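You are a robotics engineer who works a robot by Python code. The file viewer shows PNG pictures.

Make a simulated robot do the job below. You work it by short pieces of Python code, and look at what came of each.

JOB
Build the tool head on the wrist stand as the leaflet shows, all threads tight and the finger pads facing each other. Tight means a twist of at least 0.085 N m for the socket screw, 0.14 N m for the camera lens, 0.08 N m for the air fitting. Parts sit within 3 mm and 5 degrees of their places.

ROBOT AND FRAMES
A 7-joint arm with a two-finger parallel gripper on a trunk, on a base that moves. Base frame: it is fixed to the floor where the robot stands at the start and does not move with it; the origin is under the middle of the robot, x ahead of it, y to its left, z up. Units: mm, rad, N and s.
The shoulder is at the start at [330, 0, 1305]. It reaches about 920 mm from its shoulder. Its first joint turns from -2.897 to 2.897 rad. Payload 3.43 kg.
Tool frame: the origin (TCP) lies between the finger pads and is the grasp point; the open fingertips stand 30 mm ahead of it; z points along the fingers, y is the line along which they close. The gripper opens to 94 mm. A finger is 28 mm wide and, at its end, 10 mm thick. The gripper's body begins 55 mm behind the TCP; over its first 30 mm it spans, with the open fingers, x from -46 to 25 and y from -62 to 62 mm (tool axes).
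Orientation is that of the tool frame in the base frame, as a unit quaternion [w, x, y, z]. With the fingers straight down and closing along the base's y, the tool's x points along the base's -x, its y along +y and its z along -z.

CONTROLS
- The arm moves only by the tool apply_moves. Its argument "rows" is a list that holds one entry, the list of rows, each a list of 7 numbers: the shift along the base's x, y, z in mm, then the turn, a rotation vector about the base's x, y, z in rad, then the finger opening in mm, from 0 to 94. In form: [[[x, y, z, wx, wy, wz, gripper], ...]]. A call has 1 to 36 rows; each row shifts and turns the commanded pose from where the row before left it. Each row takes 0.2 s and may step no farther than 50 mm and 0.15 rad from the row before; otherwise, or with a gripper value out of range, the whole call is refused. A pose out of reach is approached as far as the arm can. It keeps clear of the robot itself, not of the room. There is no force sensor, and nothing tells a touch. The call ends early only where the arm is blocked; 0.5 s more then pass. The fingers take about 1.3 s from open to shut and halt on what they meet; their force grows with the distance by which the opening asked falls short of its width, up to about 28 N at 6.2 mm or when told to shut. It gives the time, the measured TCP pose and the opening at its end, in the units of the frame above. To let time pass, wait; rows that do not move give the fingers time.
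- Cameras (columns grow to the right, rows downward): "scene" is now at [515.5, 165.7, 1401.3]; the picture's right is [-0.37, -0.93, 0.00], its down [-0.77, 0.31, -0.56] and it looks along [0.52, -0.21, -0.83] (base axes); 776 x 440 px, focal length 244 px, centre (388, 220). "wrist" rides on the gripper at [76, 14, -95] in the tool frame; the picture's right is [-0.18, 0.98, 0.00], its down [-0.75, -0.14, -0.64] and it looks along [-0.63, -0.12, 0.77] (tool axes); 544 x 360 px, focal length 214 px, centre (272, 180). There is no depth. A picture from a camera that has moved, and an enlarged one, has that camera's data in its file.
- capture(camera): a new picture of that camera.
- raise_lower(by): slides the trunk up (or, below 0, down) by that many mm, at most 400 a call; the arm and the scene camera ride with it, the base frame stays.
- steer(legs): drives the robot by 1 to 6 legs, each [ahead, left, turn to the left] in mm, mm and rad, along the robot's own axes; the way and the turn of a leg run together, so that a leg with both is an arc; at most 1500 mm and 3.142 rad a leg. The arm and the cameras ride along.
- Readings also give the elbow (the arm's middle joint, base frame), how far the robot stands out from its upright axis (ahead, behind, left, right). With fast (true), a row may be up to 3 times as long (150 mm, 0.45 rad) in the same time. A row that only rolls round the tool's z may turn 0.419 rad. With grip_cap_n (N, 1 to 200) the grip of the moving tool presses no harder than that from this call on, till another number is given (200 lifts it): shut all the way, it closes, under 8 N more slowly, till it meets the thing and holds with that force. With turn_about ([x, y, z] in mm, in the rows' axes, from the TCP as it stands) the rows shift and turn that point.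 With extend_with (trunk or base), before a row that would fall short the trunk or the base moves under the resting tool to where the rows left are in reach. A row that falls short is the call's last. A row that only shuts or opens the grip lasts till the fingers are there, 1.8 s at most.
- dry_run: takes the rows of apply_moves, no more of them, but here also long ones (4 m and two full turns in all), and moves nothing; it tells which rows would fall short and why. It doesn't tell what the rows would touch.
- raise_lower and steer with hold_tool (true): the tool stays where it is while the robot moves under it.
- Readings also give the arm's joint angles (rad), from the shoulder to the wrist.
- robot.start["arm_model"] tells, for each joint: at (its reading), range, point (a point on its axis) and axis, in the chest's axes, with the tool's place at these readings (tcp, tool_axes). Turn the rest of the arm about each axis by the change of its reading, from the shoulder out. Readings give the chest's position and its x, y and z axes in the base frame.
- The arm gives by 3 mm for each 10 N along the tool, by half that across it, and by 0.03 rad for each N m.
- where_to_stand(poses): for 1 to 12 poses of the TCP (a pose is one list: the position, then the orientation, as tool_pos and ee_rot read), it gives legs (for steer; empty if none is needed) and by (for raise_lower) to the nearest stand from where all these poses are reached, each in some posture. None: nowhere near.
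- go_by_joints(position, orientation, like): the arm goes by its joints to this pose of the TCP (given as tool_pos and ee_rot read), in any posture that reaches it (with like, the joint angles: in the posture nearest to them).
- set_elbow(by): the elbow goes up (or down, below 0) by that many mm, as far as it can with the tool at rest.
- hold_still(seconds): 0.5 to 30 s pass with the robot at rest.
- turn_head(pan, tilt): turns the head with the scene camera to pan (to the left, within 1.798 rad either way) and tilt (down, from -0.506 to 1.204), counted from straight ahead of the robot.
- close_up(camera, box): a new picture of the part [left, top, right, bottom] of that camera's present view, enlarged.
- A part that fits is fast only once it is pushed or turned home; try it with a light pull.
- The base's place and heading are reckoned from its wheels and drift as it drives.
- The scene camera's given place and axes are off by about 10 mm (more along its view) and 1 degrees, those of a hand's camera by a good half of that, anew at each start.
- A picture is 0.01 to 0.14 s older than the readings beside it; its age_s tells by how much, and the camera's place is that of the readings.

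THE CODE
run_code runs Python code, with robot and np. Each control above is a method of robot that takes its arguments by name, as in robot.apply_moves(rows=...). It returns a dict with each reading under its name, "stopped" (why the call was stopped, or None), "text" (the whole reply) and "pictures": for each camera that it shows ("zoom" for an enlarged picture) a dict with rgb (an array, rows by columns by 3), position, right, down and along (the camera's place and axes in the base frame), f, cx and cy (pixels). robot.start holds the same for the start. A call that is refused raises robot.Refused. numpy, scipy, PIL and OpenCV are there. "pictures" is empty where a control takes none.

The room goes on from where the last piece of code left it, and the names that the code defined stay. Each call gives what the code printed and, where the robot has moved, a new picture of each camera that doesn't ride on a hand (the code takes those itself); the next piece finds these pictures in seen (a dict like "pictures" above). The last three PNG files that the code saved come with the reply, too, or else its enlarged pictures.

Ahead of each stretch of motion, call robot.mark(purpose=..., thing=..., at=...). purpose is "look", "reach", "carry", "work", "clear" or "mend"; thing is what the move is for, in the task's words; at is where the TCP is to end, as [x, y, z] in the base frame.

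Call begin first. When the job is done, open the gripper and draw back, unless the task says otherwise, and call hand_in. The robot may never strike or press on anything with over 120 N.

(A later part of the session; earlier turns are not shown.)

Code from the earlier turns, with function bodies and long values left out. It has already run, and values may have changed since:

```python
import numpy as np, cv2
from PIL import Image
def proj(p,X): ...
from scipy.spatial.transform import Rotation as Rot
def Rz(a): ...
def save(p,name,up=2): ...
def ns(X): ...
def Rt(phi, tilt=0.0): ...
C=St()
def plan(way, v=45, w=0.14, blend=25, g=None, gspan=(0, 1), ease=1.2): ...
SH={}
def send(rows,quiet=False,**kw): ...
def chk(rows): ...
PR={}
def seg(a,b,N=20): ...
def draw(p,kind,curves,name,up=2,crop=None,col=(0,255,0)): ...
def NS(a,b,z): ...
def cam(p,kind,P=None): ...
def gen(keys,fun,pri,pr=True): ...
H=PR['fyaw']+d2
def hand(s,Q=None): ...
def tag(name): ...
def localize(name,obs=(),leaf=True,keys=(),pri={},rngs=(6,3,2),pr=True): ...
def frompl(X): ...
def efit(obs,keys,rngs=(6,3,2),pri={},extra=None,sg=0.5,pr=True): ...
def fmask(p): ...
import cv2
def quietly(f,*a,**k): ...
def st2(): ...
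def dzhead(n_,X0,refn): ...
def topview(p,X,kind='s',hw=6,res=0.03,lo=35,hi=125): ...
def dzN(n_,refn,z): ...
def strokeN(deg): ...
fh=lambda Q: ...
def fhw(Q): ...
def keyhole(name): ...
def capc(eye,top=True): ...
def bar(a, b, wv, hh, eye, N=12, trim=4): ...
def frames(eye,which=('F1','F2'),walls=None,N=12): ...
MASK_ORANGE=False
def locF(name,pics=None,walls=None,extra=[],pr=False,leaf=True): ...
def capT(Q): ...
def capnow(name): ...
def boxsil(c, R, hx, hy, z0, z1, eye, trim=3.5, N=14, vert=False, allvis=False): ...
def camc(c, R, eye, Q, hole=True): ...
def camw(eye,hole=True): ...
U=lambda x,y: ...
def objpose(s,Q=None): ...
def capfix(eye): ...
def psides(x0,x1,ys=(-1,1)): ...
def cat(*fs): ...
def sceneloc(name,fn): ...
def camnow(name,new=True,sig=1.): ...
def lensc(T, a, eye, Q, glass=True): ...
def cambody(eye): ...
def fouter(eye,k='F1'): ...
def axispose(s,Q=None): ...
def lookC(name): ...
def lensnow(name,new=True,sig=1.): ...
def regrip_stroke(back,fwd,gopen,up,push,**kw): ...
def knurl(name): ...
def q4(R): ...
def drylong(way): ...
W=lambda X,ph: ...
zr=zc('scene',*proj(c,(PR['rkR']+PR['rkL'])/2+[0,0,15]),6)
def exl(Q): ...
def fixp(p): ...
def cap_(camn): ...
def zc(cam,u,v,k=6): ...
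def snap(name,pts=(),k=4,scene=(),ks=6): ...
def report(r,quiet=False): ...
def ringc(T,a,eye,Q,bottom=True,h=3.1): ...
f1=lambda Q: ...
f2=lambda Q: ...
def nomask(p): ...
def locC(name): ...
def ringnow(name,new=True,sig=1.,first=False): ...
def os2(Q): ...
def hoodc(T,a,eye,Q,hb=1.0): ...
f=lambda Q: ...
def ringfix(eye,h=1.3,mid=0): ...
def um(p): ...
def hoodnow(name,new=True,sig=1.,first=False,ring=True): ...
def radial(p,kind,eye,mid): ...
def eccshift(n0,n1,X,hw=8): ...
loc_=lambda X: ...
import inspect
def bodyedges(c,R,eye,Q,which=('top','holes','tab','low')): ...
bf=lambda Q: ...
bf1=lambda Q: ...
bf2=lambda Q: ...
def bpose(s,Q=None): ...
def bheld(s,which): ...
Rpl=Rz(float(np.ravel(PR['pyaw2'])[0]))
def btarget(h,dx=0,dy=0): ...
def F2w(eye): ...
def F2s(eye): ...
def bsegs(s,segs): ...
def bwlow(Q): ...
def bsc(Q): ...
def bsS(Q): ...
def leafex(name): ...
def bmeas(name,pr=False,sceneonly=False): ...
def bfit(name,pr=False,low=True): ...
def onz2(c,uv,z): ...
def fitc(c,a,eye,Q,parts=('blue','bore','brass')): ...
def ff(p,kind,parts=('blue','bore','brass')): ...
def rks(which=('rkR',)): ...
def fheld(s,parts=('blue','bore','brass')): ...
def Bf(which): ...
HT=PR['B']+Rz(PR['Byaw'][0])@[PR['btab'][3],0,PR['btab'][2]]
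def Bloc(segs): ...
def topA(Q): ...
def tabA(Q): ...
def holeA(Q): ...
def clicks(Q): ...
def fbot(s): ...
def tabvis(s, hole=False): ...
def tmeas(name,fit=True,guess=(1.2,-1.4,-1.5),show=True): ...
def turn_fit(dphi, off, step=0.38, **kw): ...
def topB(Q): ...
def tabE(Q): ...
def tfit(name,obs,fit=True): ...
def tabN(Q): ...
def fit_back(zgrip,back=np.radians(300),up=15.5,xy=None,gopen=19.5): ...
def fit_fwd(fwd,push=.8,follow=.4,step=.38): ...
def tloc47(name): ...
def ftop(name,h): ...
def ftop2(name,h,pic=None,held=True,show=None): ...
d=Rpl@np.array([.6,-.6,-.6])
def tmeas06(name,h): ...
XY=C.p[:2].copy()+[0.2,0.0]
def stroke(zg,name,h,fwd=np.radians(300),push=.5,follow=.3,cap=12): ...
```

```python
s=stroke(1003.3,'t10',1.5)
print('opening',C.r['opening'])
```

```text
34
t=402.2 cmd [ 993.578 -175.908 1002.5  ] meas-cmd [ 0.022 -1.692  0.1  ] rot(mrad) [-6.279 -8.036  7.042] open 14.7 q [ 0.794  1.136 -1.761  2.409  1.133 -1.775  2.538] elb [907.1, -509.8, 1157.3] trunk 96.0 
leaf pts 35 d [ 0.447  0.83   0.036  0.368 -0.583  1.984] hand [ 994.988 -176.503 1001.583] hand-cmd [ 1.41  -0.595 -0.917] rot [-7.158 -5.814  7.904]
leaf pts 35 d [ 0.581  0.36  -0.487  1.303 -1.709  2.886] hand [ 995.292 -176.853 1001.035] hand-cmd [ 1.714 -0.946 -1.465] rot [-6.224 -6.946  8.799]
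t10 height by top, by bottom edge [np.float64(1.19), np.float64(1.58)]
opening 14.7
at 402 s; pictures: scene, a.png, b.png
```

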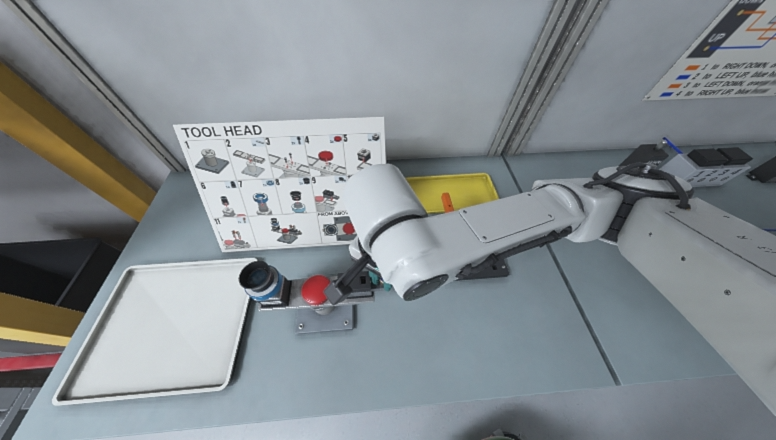

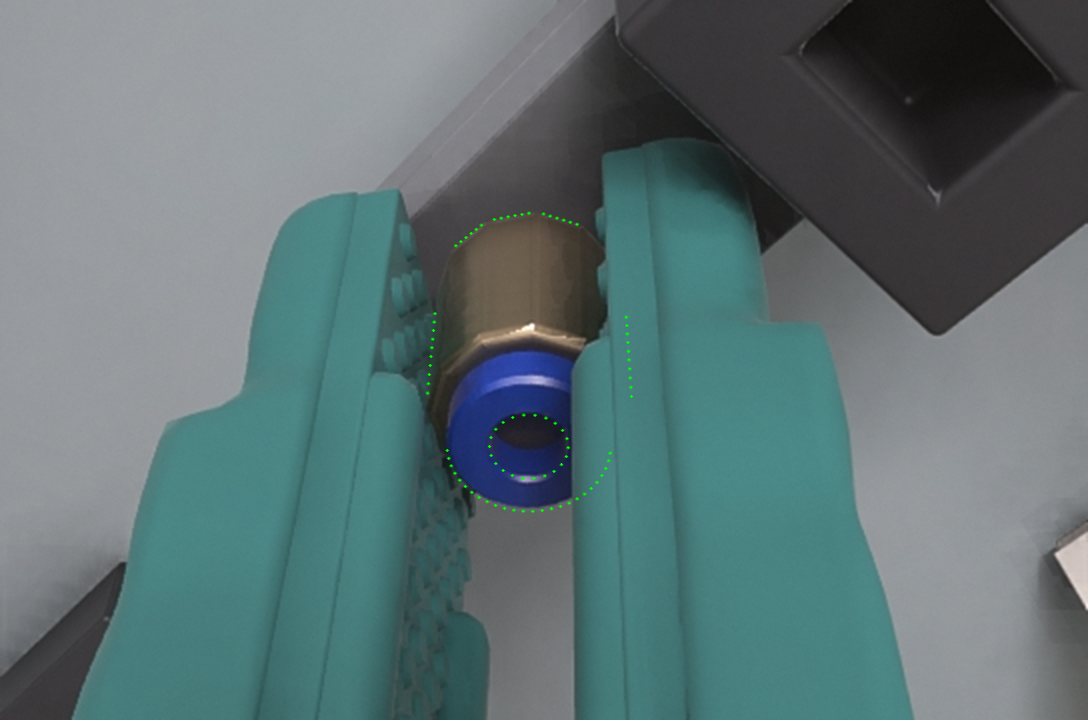

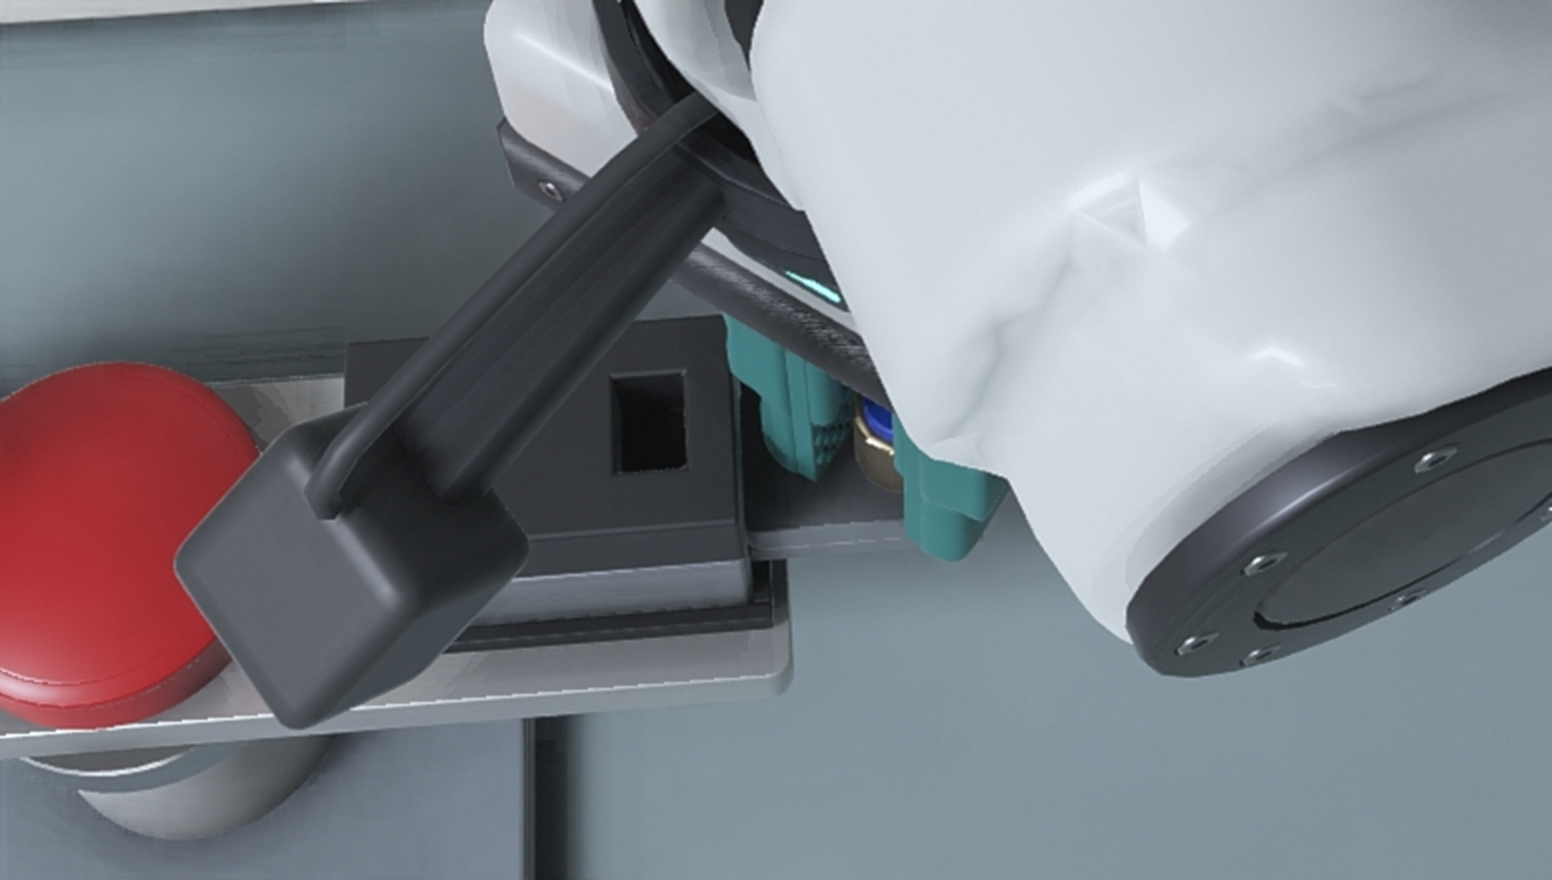

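```python
s=stroke(1002.4,'t11',0.6)
print('opening',C.r['opening'])
```

```text
34
t=410.8 cmd [ 993.578 -175.908 1001.6  ] meas-cmd [ 0.222 -1.192 -0.6  ] rot(mrad) [-7.17  -5.353 13.307] open 14.8 q [ 0.789  1.173 -1.782  2.409  1.147 -1.738  2.545] elb [913.3, -508.8, 1168.9] trunk 96.0 
leaf pts 36 d [ 0.299 -0.016 -0.899 -0.433  0.67   0.542] hand [ 994.365 -176.337 1001.213] hand-cmd [ 0.787 -0.429 -0.387] rot [-8.407 -2.297 14.472]
leaf pts 35 d [ 0.306 -0.396 -2.037 -2.034 -1.929  2.994] hand [ 994.788 -176.783 1000.278] hand-cmd [ 1.21  -0.875 -1.322] rot [-10.022  -4.895  16.916]
t11 height by top, by bottom edge [np.float64(0.08), np.float64(0.17)]
opening 14.8
at 411 s; pictures: scene, a.png, b.png
```

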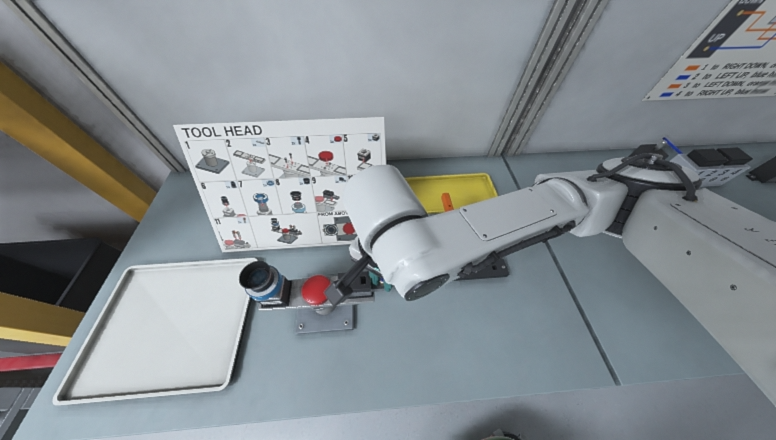

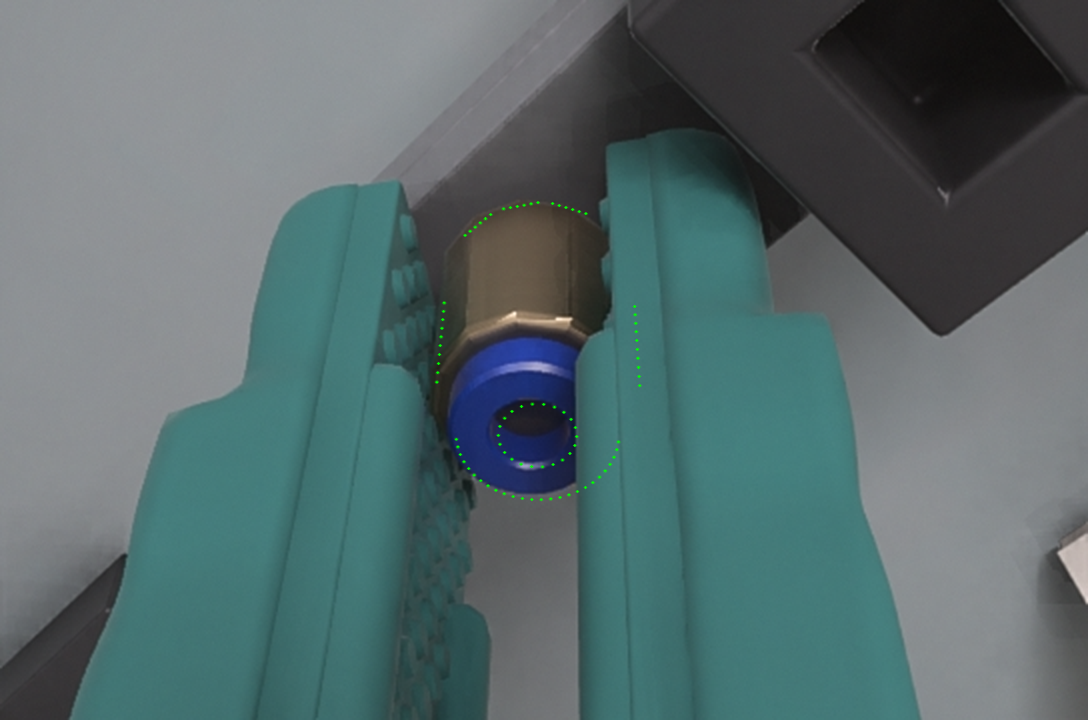

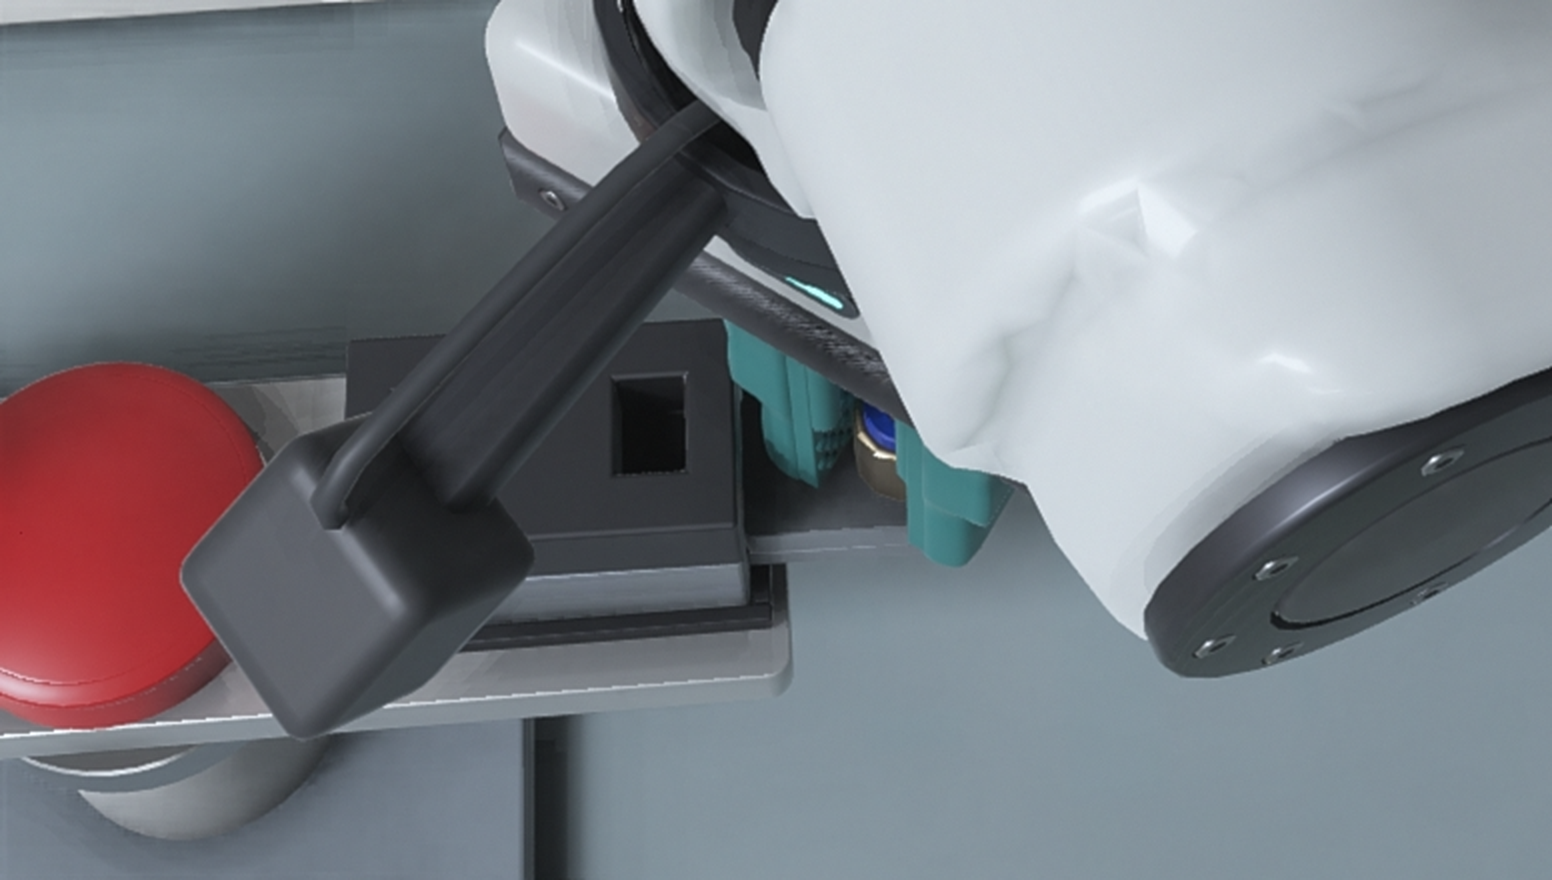

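```python
def fang(name):
    s=SH[name];z0=s['z'][0];t_,R_=hand(s)
    PR['ft']=HT+[0,0,21.7]
    efit([(z0,'w',ff(z0,'w',('blue','bore')))],['ft'],rngs=(7,3,2),pri={'ft':(PR['ft'].copy(),np.array([1,1,.2]))},pr=False)
    c=cam(z0,'w');a=np.radians(np.arange(-60,60,.25));g=z0['rgb'].astype(float).sum(2)
    prof=0
    for dz in (-7,-9,-11,-13,-15):
        P=PR['ft']+[0,0,dz]+7.85*(np.cos(a)[:,None]*R_[:,0]+np.sin(a)[:,None]*R_[:,1]);uv=proj(c,P)
        prof=prof+cv2.remap(g.astype(np.float32),(uv[:,0]-.5).astype(np.float32)[None],(uv[:,1]-.5).astype(np.float32)[None],cv2.INTER_LINEAR)[0]
    return z0['rgb'][90:260,200:320]
send([[0,0,0,0,0,-.12,0],[0,0,0,0,0,-.12,0]])
s=tmeas06('t12',0.1)
ims=[fang(k) for k in ('t10','t11','t12')]
Image.fromarray(np.concatenate(ims,1)).resize((1440,680),Image.LANCZOS).save('a.png')
```

```text
t=411.7 cmd [ 993.578 -175.908 1001.6  ] meas-cmd [ 0.622 -2.792  0.2  ] rot(mrad) [-3.879 -2.228  6.745] open 14.7 q [ 0.798  1.14  -1.761  2.409  1.14  -1.77   2.773] elb [909.9, -508.6, 1157.4] trunk 96.0 
leaf pts 25 d [ 0.327 -0.901 -0.293 -1.115  0.109 -0.248] hand [ 994.534 -176.924 1000.81 ] hand-cmd [ 0.956 -1.017 -0.79 ] rot [-4.339 -1.767  7.281]
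leaf pts 24 d [ 0.832 -1.887 -0.816 -0.671  0.403  2.997] hand [ 995.256 -177.813 1000.248] hand-cmd [ 1.678 -1.905 -1.352] rot [-3.891 -1.48  10.526]
t12 height by top, by bottom edge [np.float64(0.36), np.float64(0.35)]
at 412 s; pictures: scene, b.png, a.png
```

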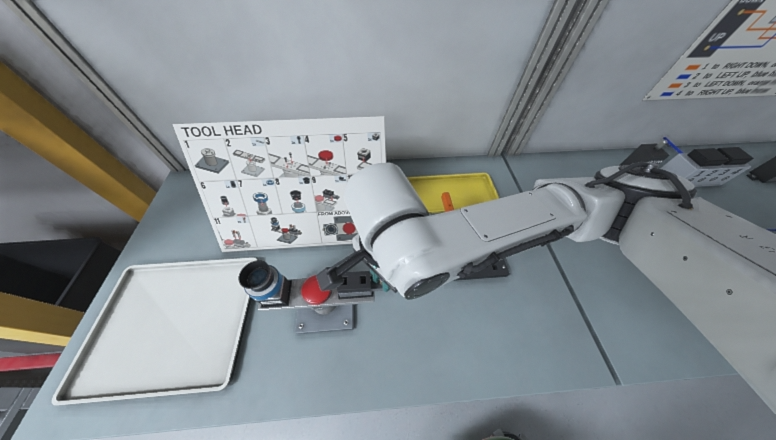

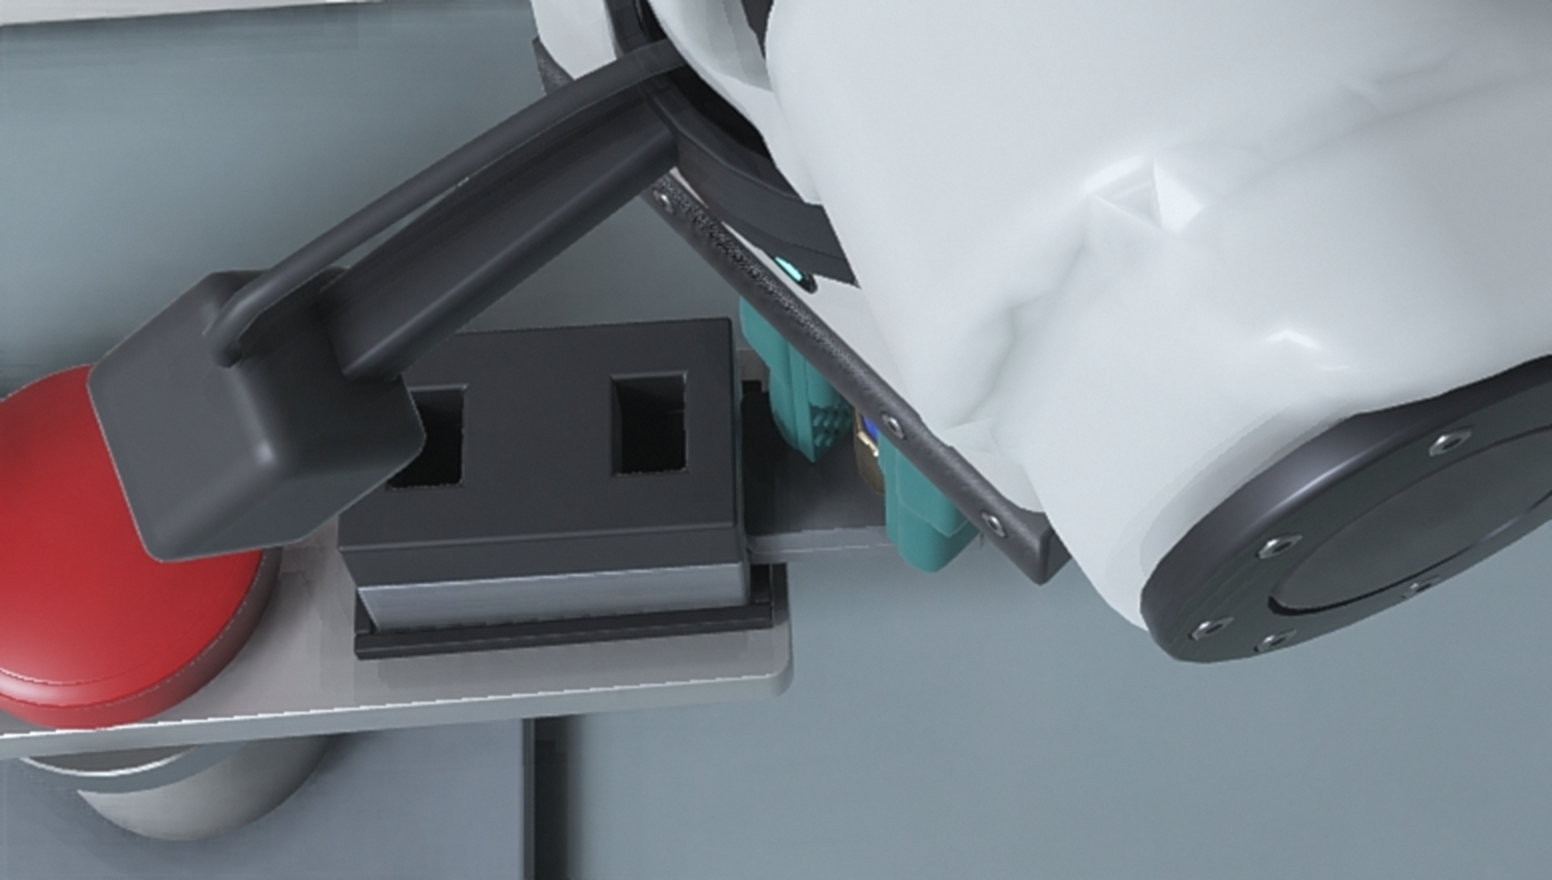

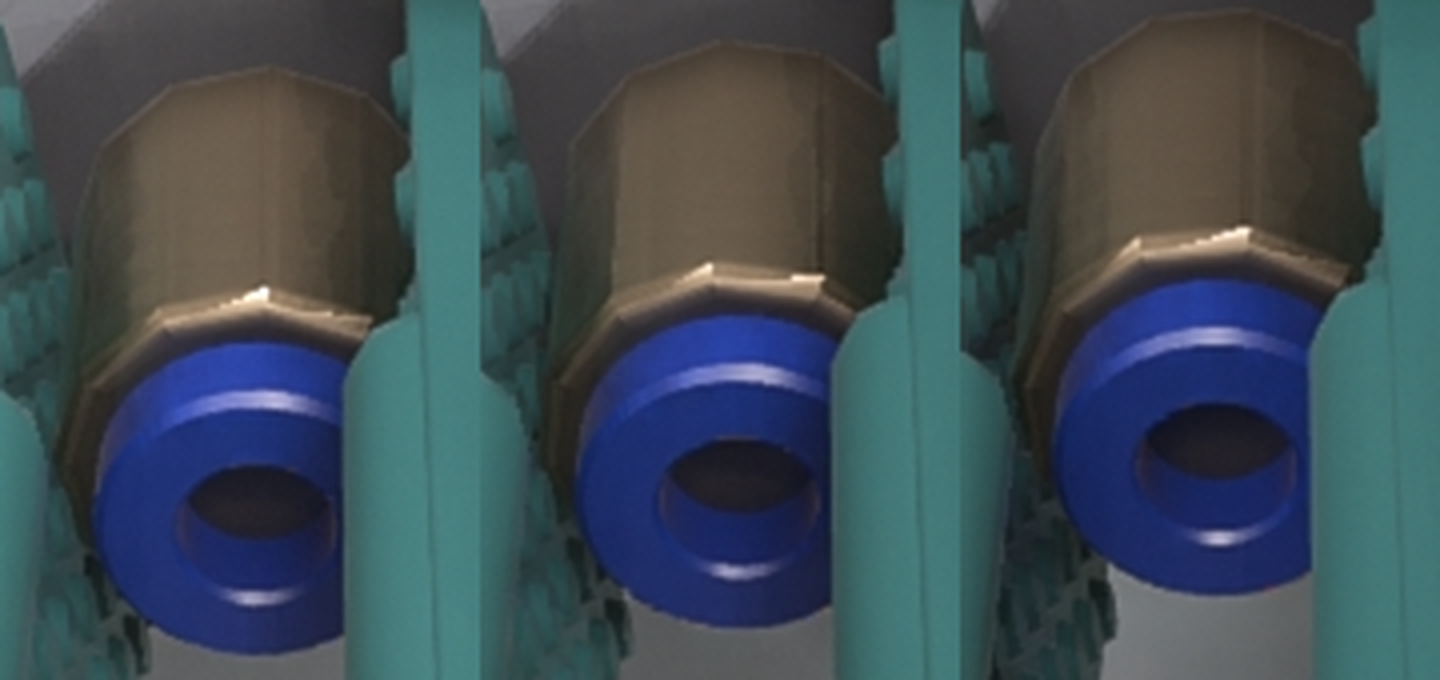

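```python
robot.mark(purpose='clear',thing='air fitting',at=[float(v) for v in C.p+[0,0,30]])
send([[0,0,0,0,0,0,20]],quiet=True,grip_cap_n=200)
F1T=PR['f1_top'].copy();ph1=np.pi/2
way=[(C.p+[0,0,30],Rt(-.80)),(NS(1012,80,1036),Rt(-.3)),(NS(1045,-35,1005),Rt(1.15)),(F1T+[0,0,62]-[1.3,-1.2,0],Rt(1.5)),(F1T+[0,0,40]-[1.3,-1.2,0],Rt(ph1))]
rows=plan(way,v=26,w=.145,blend=10,g=28,gspan=(.3,.7))
P=C.p+np.cumsum(np.array(rows)[:,:3],0)
print(np.round([np.r_[ns(p)[:2],p[2],r[5]*100] for p,r in zip(P,rows)],0),chk(rows))
```

```text
[[1001.  126. 1012.    2.]
 [1002.  123. 1031.    7.]
 [1005.  111. 1033.   14.]
 [1008.   98. 1034.   14.]
 [1011.   85. 1035.   14.]
 [1014.   74. 1034.   14.]
 [1017.   63. 1031.   14.]
 [1020.   52. 1028.   14.]
 [1023.   41. 1026.   14.]
 [1026.   30. 1023.   14.]
 [1029.   19. 1020.   14.]
 [1033.    8. 1017.   14.]
 [1036.   -3. 1014.   14.]
 [1039.  -13. 1011.   14.]
 [1042.  -24. 1008.   14.]
 [1045.  -35. 1004.   14.]
 [1047.  -38.  996.   14.]
 [1049.  -42.  986.   14.]
 [1050.  -44.  970.   11.]
 [1050.  -44.  960.    3.]] every row is in reach
at 413 s; pictures: scene
```

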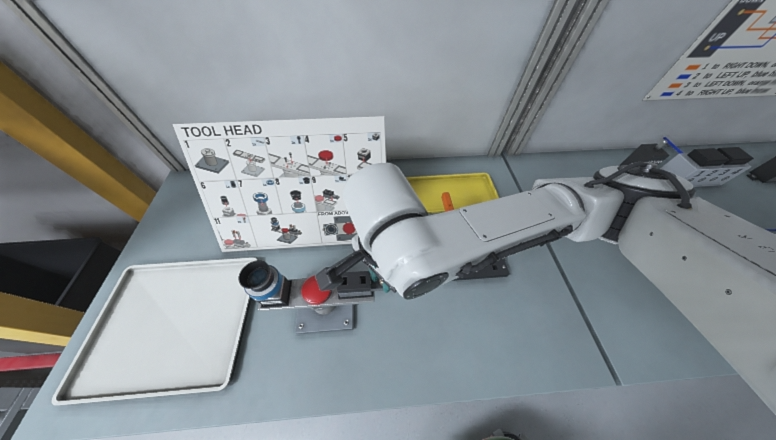

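```python
robot.mark(purpose='reach',thing='finger',at=[float(v) for v in F1T+[0,0,12]])
send(rows)
s=snap('u0',pts=[F1T+[0,0,-15]],k=4,scene=[frompl([90,0,30]),F1T],ks=6)
s['z'].append(zc('wrist',*proj(cam(s['w'],'w'),PR['f2_top']+[0,0,-20]),2.5));tag('u0')
save(s['z'][0],'a.png');save(s['z'][1],'b.png');save(s['sz'][0],'c.png')
```

```text
t=417.1 cmd [ 990.669 -352.154  959.549] meas-cmd [-0.069 -2.346 -0.149] rot(mrad) [ 7.2    0.341 10.67 ] open 27.8 q [ 1.22   1.508 -2.047  2.431  1.162 -1.311 -0.003] elb [808.4, -631.6, 1262.5] trunk 104.0
at 417 s; pictures: scene, a.png, b.png, c.png
```

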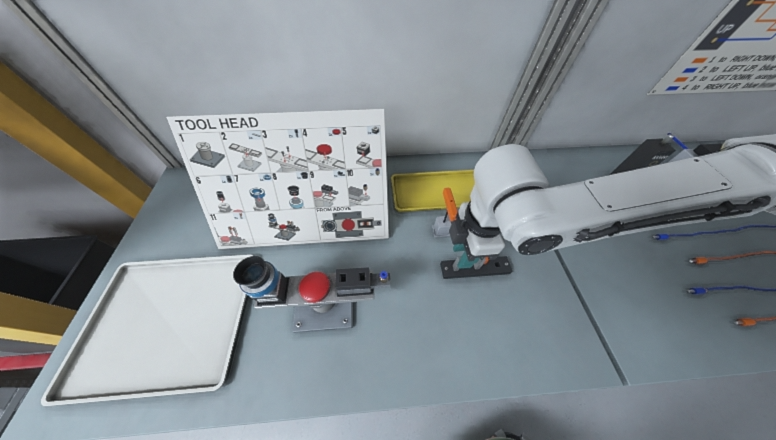

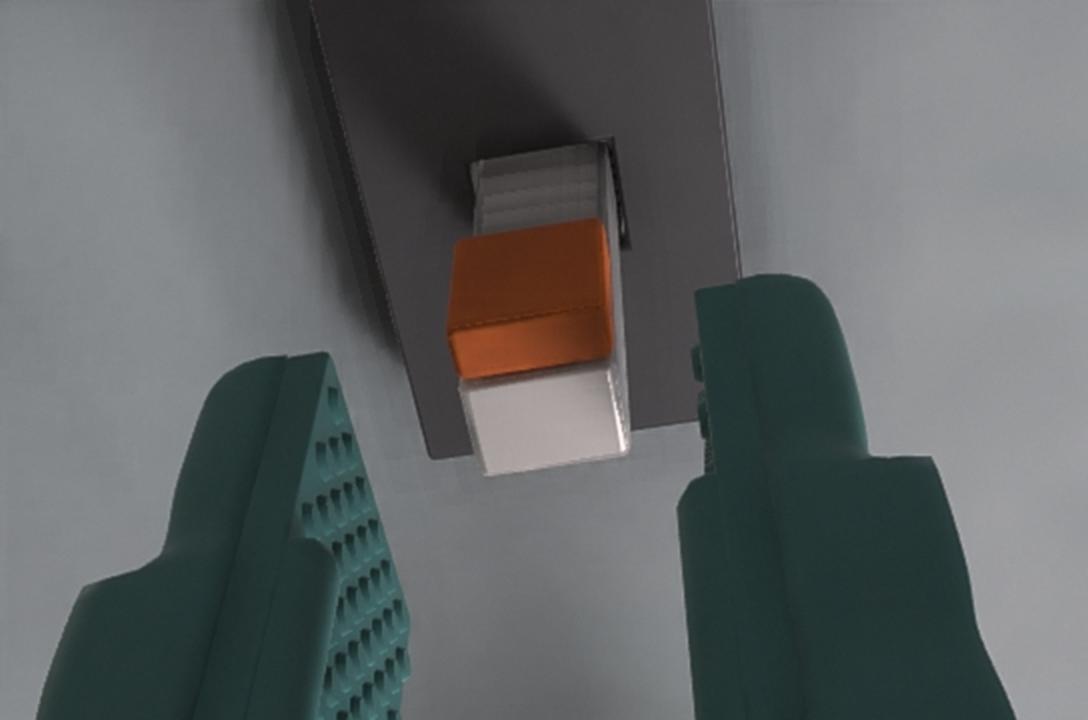

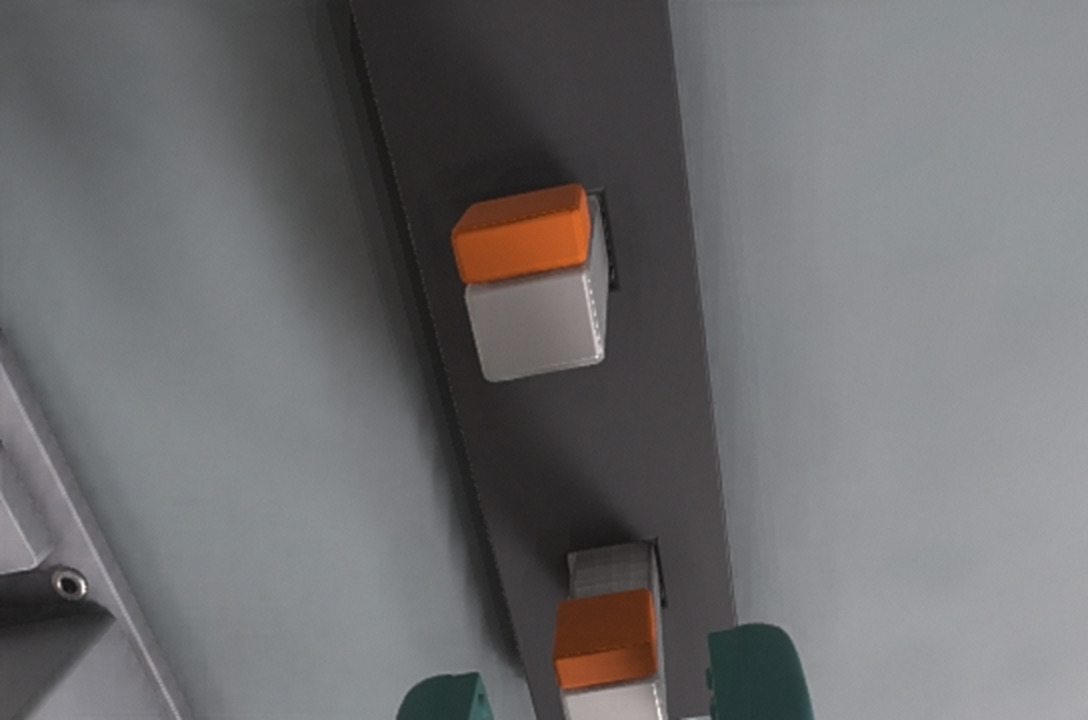

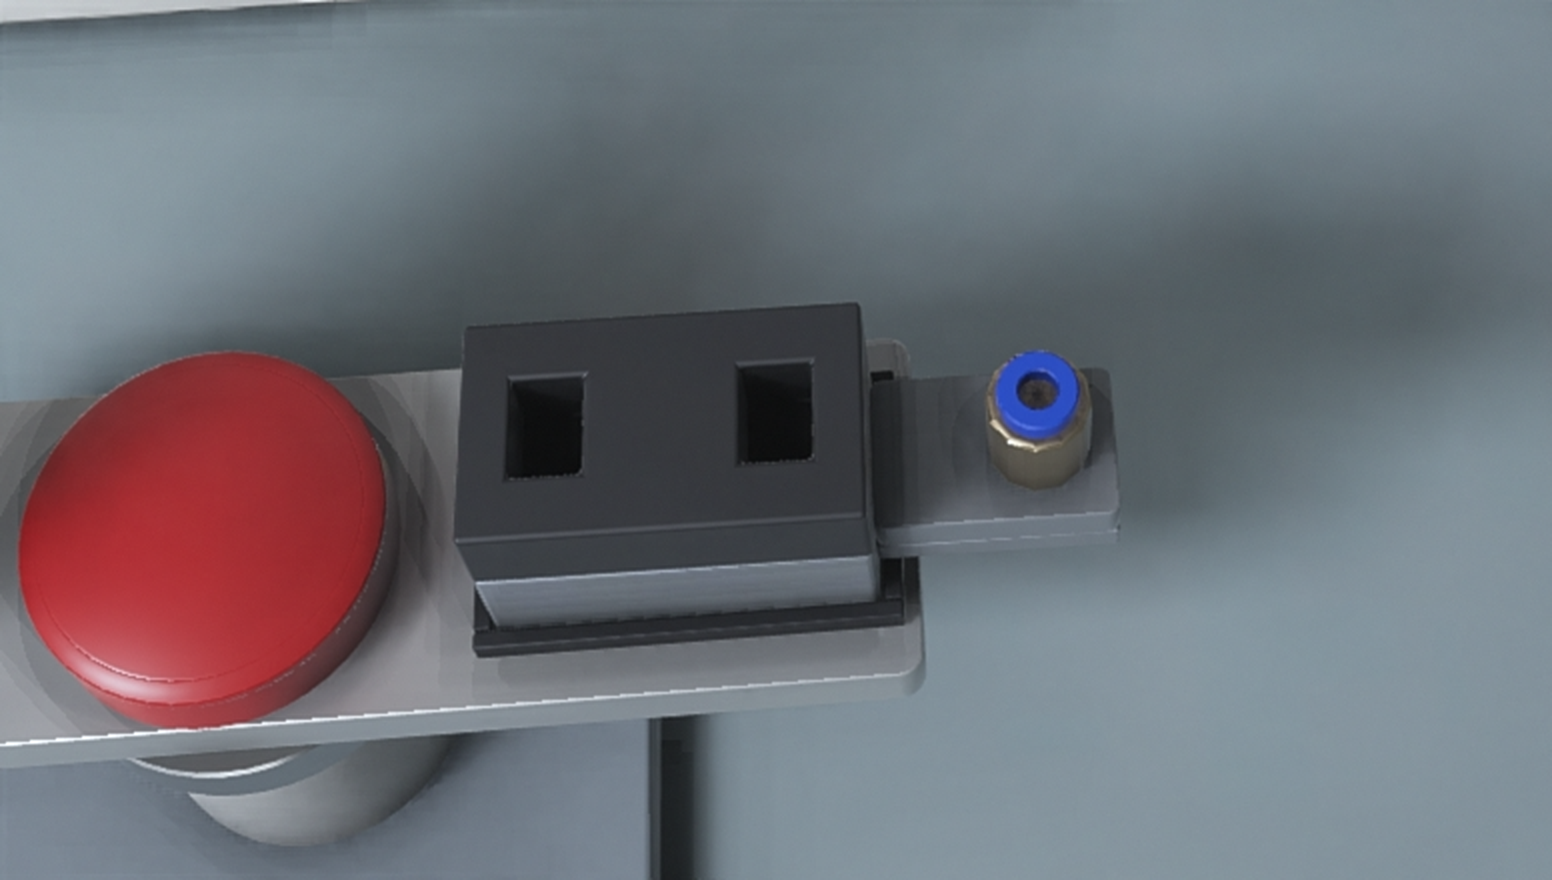

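```python
s=SH['u0']
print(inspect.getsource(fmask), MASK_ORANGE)
PR['fg']=np.array([5.,7.,10.5,7.,-18.,0.])  # bar hx, hy, pad x, pad hy, pad bottom z, pad top z
for i,k in ((1,'f1_top'),(2,'f2_top')):
    PR['g%d'%i]=PR[k].copy();PR['g%dr'%i]=np.array([0,0,0.])
def gR(Q,i): return Rot.from_rotvec(Q['g%dr'%i]).as_matrix()@Rz(H-np.pi/2)
def fing(c,R,eye,Q,zlow=-42,N=10):
    hx,hy,px,py,pz,pt=Q['fg'];ee=R.T@(eye-c);L=[];t=1.5
    # top rim of the bar: far edges only
    if ee[0]>-hx: L.append(seg([-hx,-hy+t,0],[-hx,hy-t,0],N))
    if ee[1]>-hy: L.append(seg([-hx+t,-hy,0],[hx-t,-hy,0],7));L.append(seg([hx+t,-py,pt],[px-t,-py,pt],3))
    if ee[1]<hy: L.append(seg([-hx+t,hy,0],[hx-t,hy,0],7));L.append(seg([hx+t,py,pt],[px-t,py,pt],3))
    if ee[0]<px: L.append(seg([px,-py+t,pt],[px,py-t,pt],N))
    else: L.append(seg([px,-py+t,pz],[px,py-t,pz],N))
    # upright silhouette edges
    def sil(x0,x1,y):
        K=np.array([[x0,-y],[x0,y],[x1,-y],[x1,y]]);v=K-ee[:2];m=v.mean(0);a=np.arctan2(m[0]*v[:,1]-m[1]*v[:,0],v@m);return K[np.argmin(a)],K[np.argmax(a)]
    for k in sil(-hx,px,hy): L.append(seg(np.r_[k,-2],np.r_[k,pz+2],N))
    if zlow is not None:
        for k in sil(-hx,hx,hy): L.append(seg(np.r_[k,pz-(13 if ee[0]>px else 3)],np.r_[k,zlow],N))
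    return [x@R.T+c for x in L]
def gf(p,kind,i,**kw):
    eye=cam(p,kind)['position'];return lambda Q:fing(Q['g%d'%i],gR(Q,i),eye,Q,**kw)
t0=SH['t0']
draw(s['z'][0],'w',gf(s['z'][0],'w',1)(PR),'a.png');draw(t0['zf'],'w',cat(gf(t0['zf'],'w',1),gf(t0['zf'],'w',2),rks(('rkL',)))(PR),'b.png');draw(t0['rk'],'s',cat(gf(t0['rk'],'s',1),gf(t0['rk'],'s',2))(PR),'c.png')
```

```text
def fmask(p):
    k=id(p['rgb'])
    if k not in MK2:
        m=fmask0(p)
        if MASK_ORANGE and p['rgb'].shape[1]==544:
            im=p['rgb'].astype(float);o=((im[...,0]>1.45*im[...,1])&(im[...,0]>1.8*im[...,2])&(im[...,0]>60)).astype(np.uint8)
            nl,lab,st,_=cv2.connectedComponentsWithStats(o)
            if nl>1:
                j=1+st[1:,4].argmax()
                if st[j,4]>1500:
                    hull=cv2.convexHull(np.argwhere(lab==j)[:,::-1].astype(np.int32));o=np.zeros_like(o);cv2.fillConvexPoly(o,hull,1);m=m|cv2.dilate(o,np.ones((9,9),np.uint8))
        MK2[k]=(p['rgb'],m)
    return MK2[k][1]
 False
at 417 s; pictures: a.png, b.png, c.png
```

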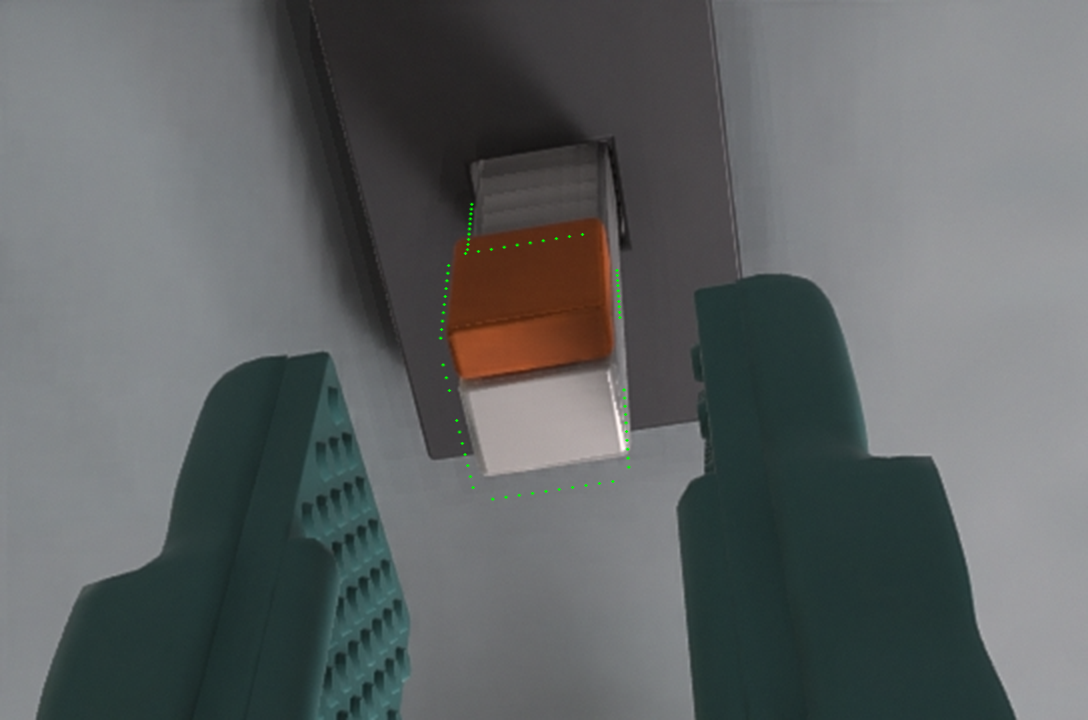

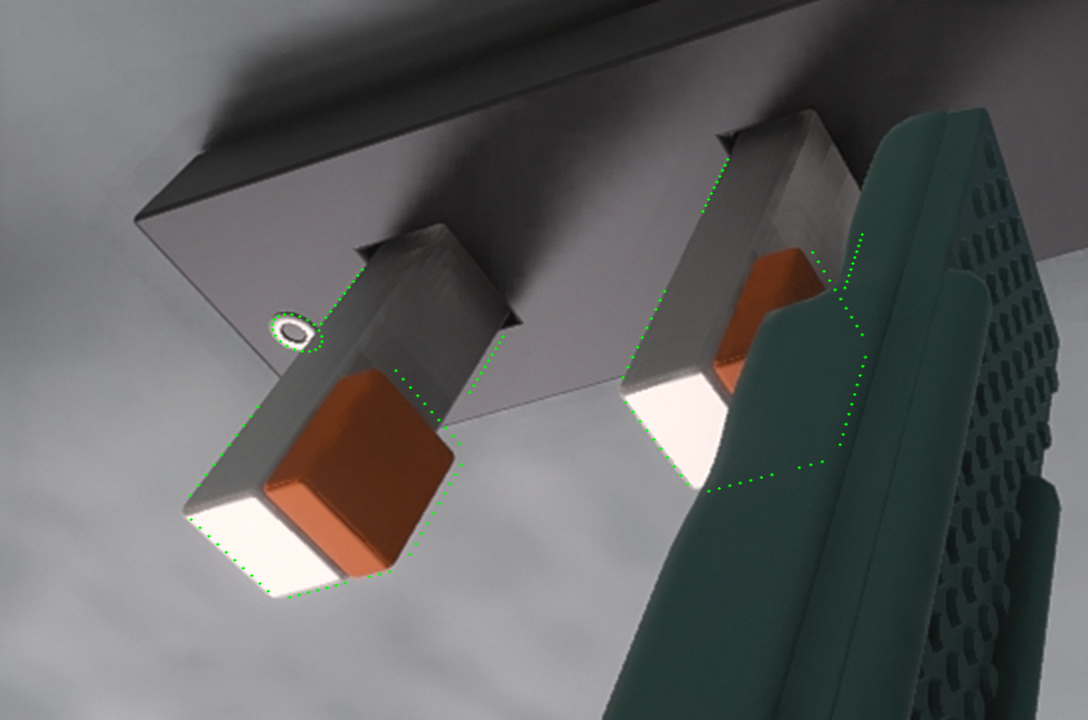

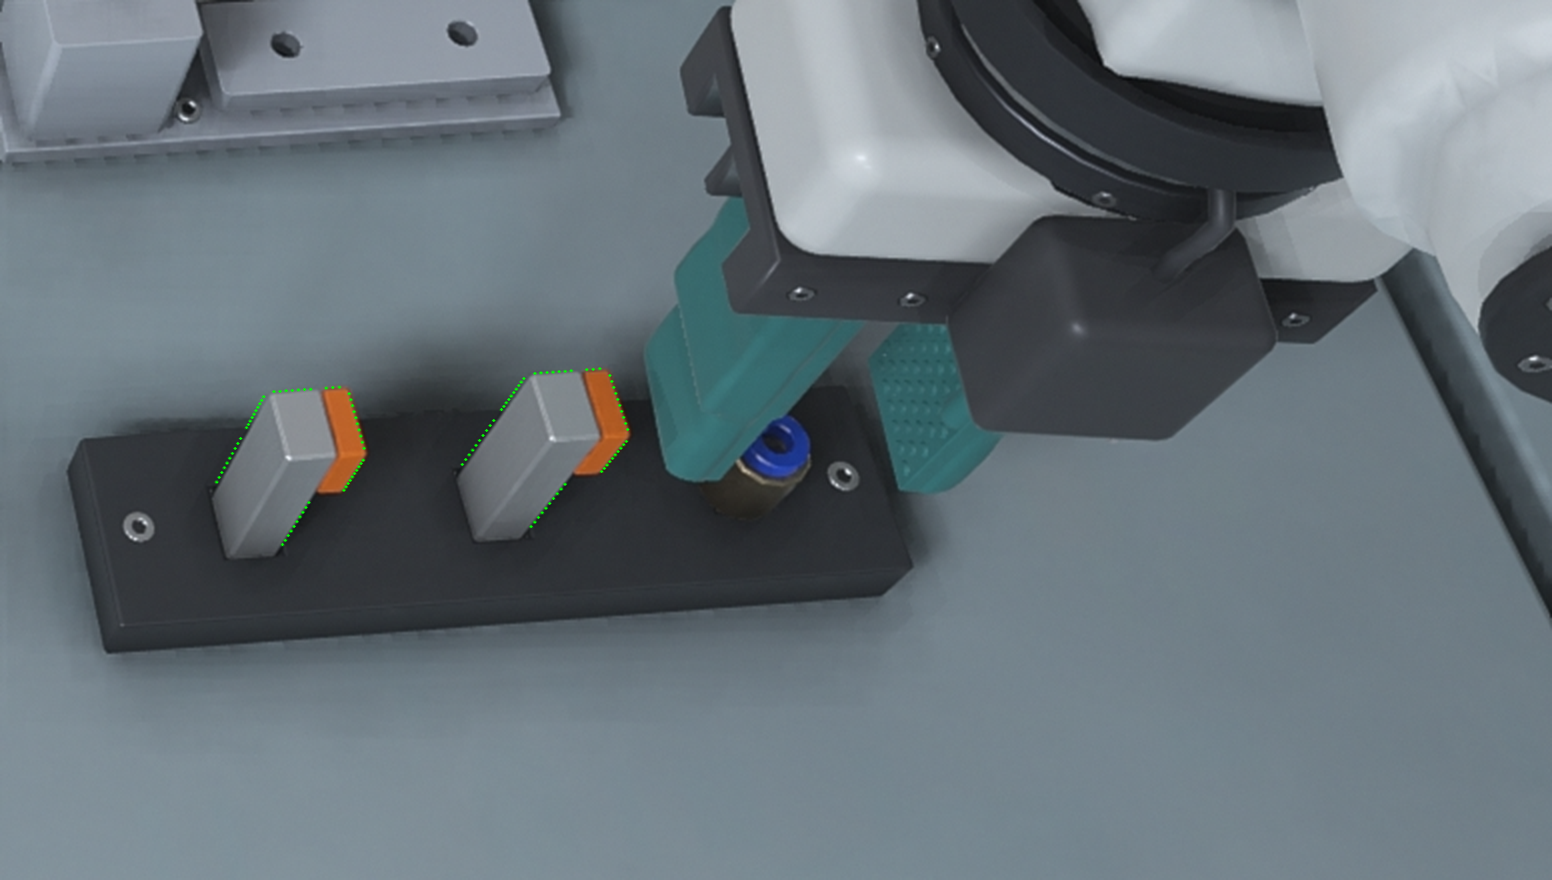

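```python
def fing(c,R,eye,Q,zlow=-42,N=10,bottom=False):
    hx,hy,px,py,pz,pt=Q['fg'];r=Q['fgr'][0];ee=R.T@(eye-c);L=[];t=1.3
    def E(a,b,hint,n):
        a=np.array(a,float);b=np.array(b,float);hint=np.array(hint,float);a=a-r*hint;b=b-r*hint;d=b-a
        w=np.cross(d,(a+b)/2-ee);w/=np.linalg.norm(w);w*=np.sign(w@hint);L.append(seg(a+r*w,b+r*w,n))
    if ee[0]>-hx: E([-hx,-hy+t,0],[-hx,hy-t,0],(-1,0,1),N)
    if ee[1]>-hy: E([-hx+t,-hy,0],[hx-t,-hy,0],(0,-1,1),7);E([hx+t,-py,pt],[px-t,-py,pt],(0,-1,1),3)
    if ee[1]<hy: E([-hx+t,hy,0],[hx-t,hy,0],(0,1,1),7);E([hx+t,py,pt],[px-t,py,pt],(0,1,1),3)
    if ee[0]<px: E([px,-py+t,pt],[px,py-t,pt],(1,0,1),N)
    else: E([px,-py+t,pz],[px,py-t,pz],(1,0,-1),N)
    def sil(x0,x1,y0,y1):
        K=np.array([[x0,-y0],[x0,y0],[x1,-y1],[x1,y1]]);v=K-ee[:2];m=v.mean(0);a=np.arctan2(m[0]*v[:,1]-m[1]*v[:,0],v@m);return K[np.argmin(a)],K[np.argmax(a)]
    for k in sil(-hx,px,hy,py): E(np.r_[k,-2],np.r_[k,pz+2],np.r_[np.sign(k),0],N)
    if zlow is not None:
        for k in sil(-hx,hx,hy,hy): E(np.r_[k,pz-(13 if ee[0]>px else 3)],np.r_[k,zlow],np.r_[np.sign(k),0],N)
    if bottom:
        h=Q['fL'][0];sx=1 if ee[0]>0 else -1;E([sx*hx,-hy+t,-h],[sx*hx,hy-t,-h],(sx,0,-1),N)
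    return [x@R.T+c for x in L]
PR['fgr']=np.array([.8]);PR['fg']=np.array([5.,6.9,10.3,6.9,-17.,0.])
tt,Rh=hand(s);PR['d_u0']=np.zeros(6)
z0,z1=s['z'];pp={'d_u0':(np.zeros(6),np.array([1.5,1.5,1,2,2,2.]))}
gen(['d_u0'],lambda Q:(np.ravel(proj(cam(z0,'w',Q),Q['g1']+gR(Q,1)@[-5,0,0]))-np.array([557,467])/2)/.5,pp,pr=False)
oS=[(t0['rk'],'s',cat(gf(t0['rk'],'s',1),gf(t0['rk'],'s',2),rks(('rkR','rkL')))),(zr,'s',cat(gf(zr,'s',1),gf(zr,'s',2),rks(('rkR','rkL'))))]
oW=[(z0,'w',gf(z0,'w',1)),(z1,'w',gf(z1,'w',2,zlow=None)),(t0['zf'],'w',cat(gf(t0['zf'],'w',1),gf(t0['zf'],'w',2))),(t0['zz'],'w',rks())]
pp.update({'d_t0':(np.zeros(6),np.array([1,1,1,2,2,2.])),'ds_t0r':(np.zeros(6),np.array([.5,.5,.5,1,1,1])),'fg':(PR['fg'].copy(),np.array([.5,.5,1,.5,2,.3])),'g1r':(np.zeros(3),np.ones(3)*.03),'g2r':(np.zeros(3),np.ones(3)*.03),'fgr':(np.array([.8]),np.array([.2]))})
efit(oS+oW,['d_u0','d_t0','ds_t0r','g1','g2','g1r','g2r','fg','fgr'],rngs=(6,4,3,2),pri=pp)
tt,Rh=hand(s);print('hand-cmd',tt-s['cp'],Rot.from_matrix(Rh@s['cR'].T).as_rotvec()*1000,'g1 in tool',Rh.T@(PR['g1']-tt))
draw(z0,'w',gf(z0,'w',1)(PR),'a.png');draw(t0['zf'],'w',cat(gf(t0['zf'],'w',1),gf(t0['zf'],'w',2),rks(('rkL',)))(PR),'b.png');draw(z1,'w',cat(gf(z1,'w',1),gf(z1,'w',2,zlow=None))(PR),'c.png')
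```

```text
med|res| px [0.13, 0.13, 0.15, 0.09, 0.17, 0.08] n [160, 160, 68, 50, 106, 20]
   d_u0 [ 1.08   1.276  0.694  1.754 -0.522  0.913] +- [0.258 0.253 0.325 1.751 1.755 1.056]
   d_t0 [ 0.874 -0.417  0.177 -0.192 -0.708  3.11 ] +- [0.213 0.221 0.282 1.472 1.257 1.256]
   ds_t0r [ 0.277  0.293 -0.075 -0.293  0.365  0.905] +- [0.356 0.31  0.337 0.548 0.622 0.537]
   g1 [ 991.989 -353.209  919.89 ] +- [0.076 0.117 0.221]
   g2 [ 977.28  -401.042  919.861] +- [0.058 0.107 0.159]
   g1r [0.001 0.    0.005] +- [0.003 0.001 0.003]
   g2r [0.003 0.001 0.006] +- [0.004 0.002 0.004]
   fg [  4.985   6.979  10.578   6.909 -17.683   0.074] +- [0.06  0.027 0.053 0.045 0.107 0.091]
   fgr [1.013] +- [0.119]
hand-cmd [ 1.038 -2.506 -0.482] [ 9.791 -1.434 12.929] g1 in tool [-1.088  0.084 39.19 ]
at 417 s; pictures: a.png, b.png, c.png
```

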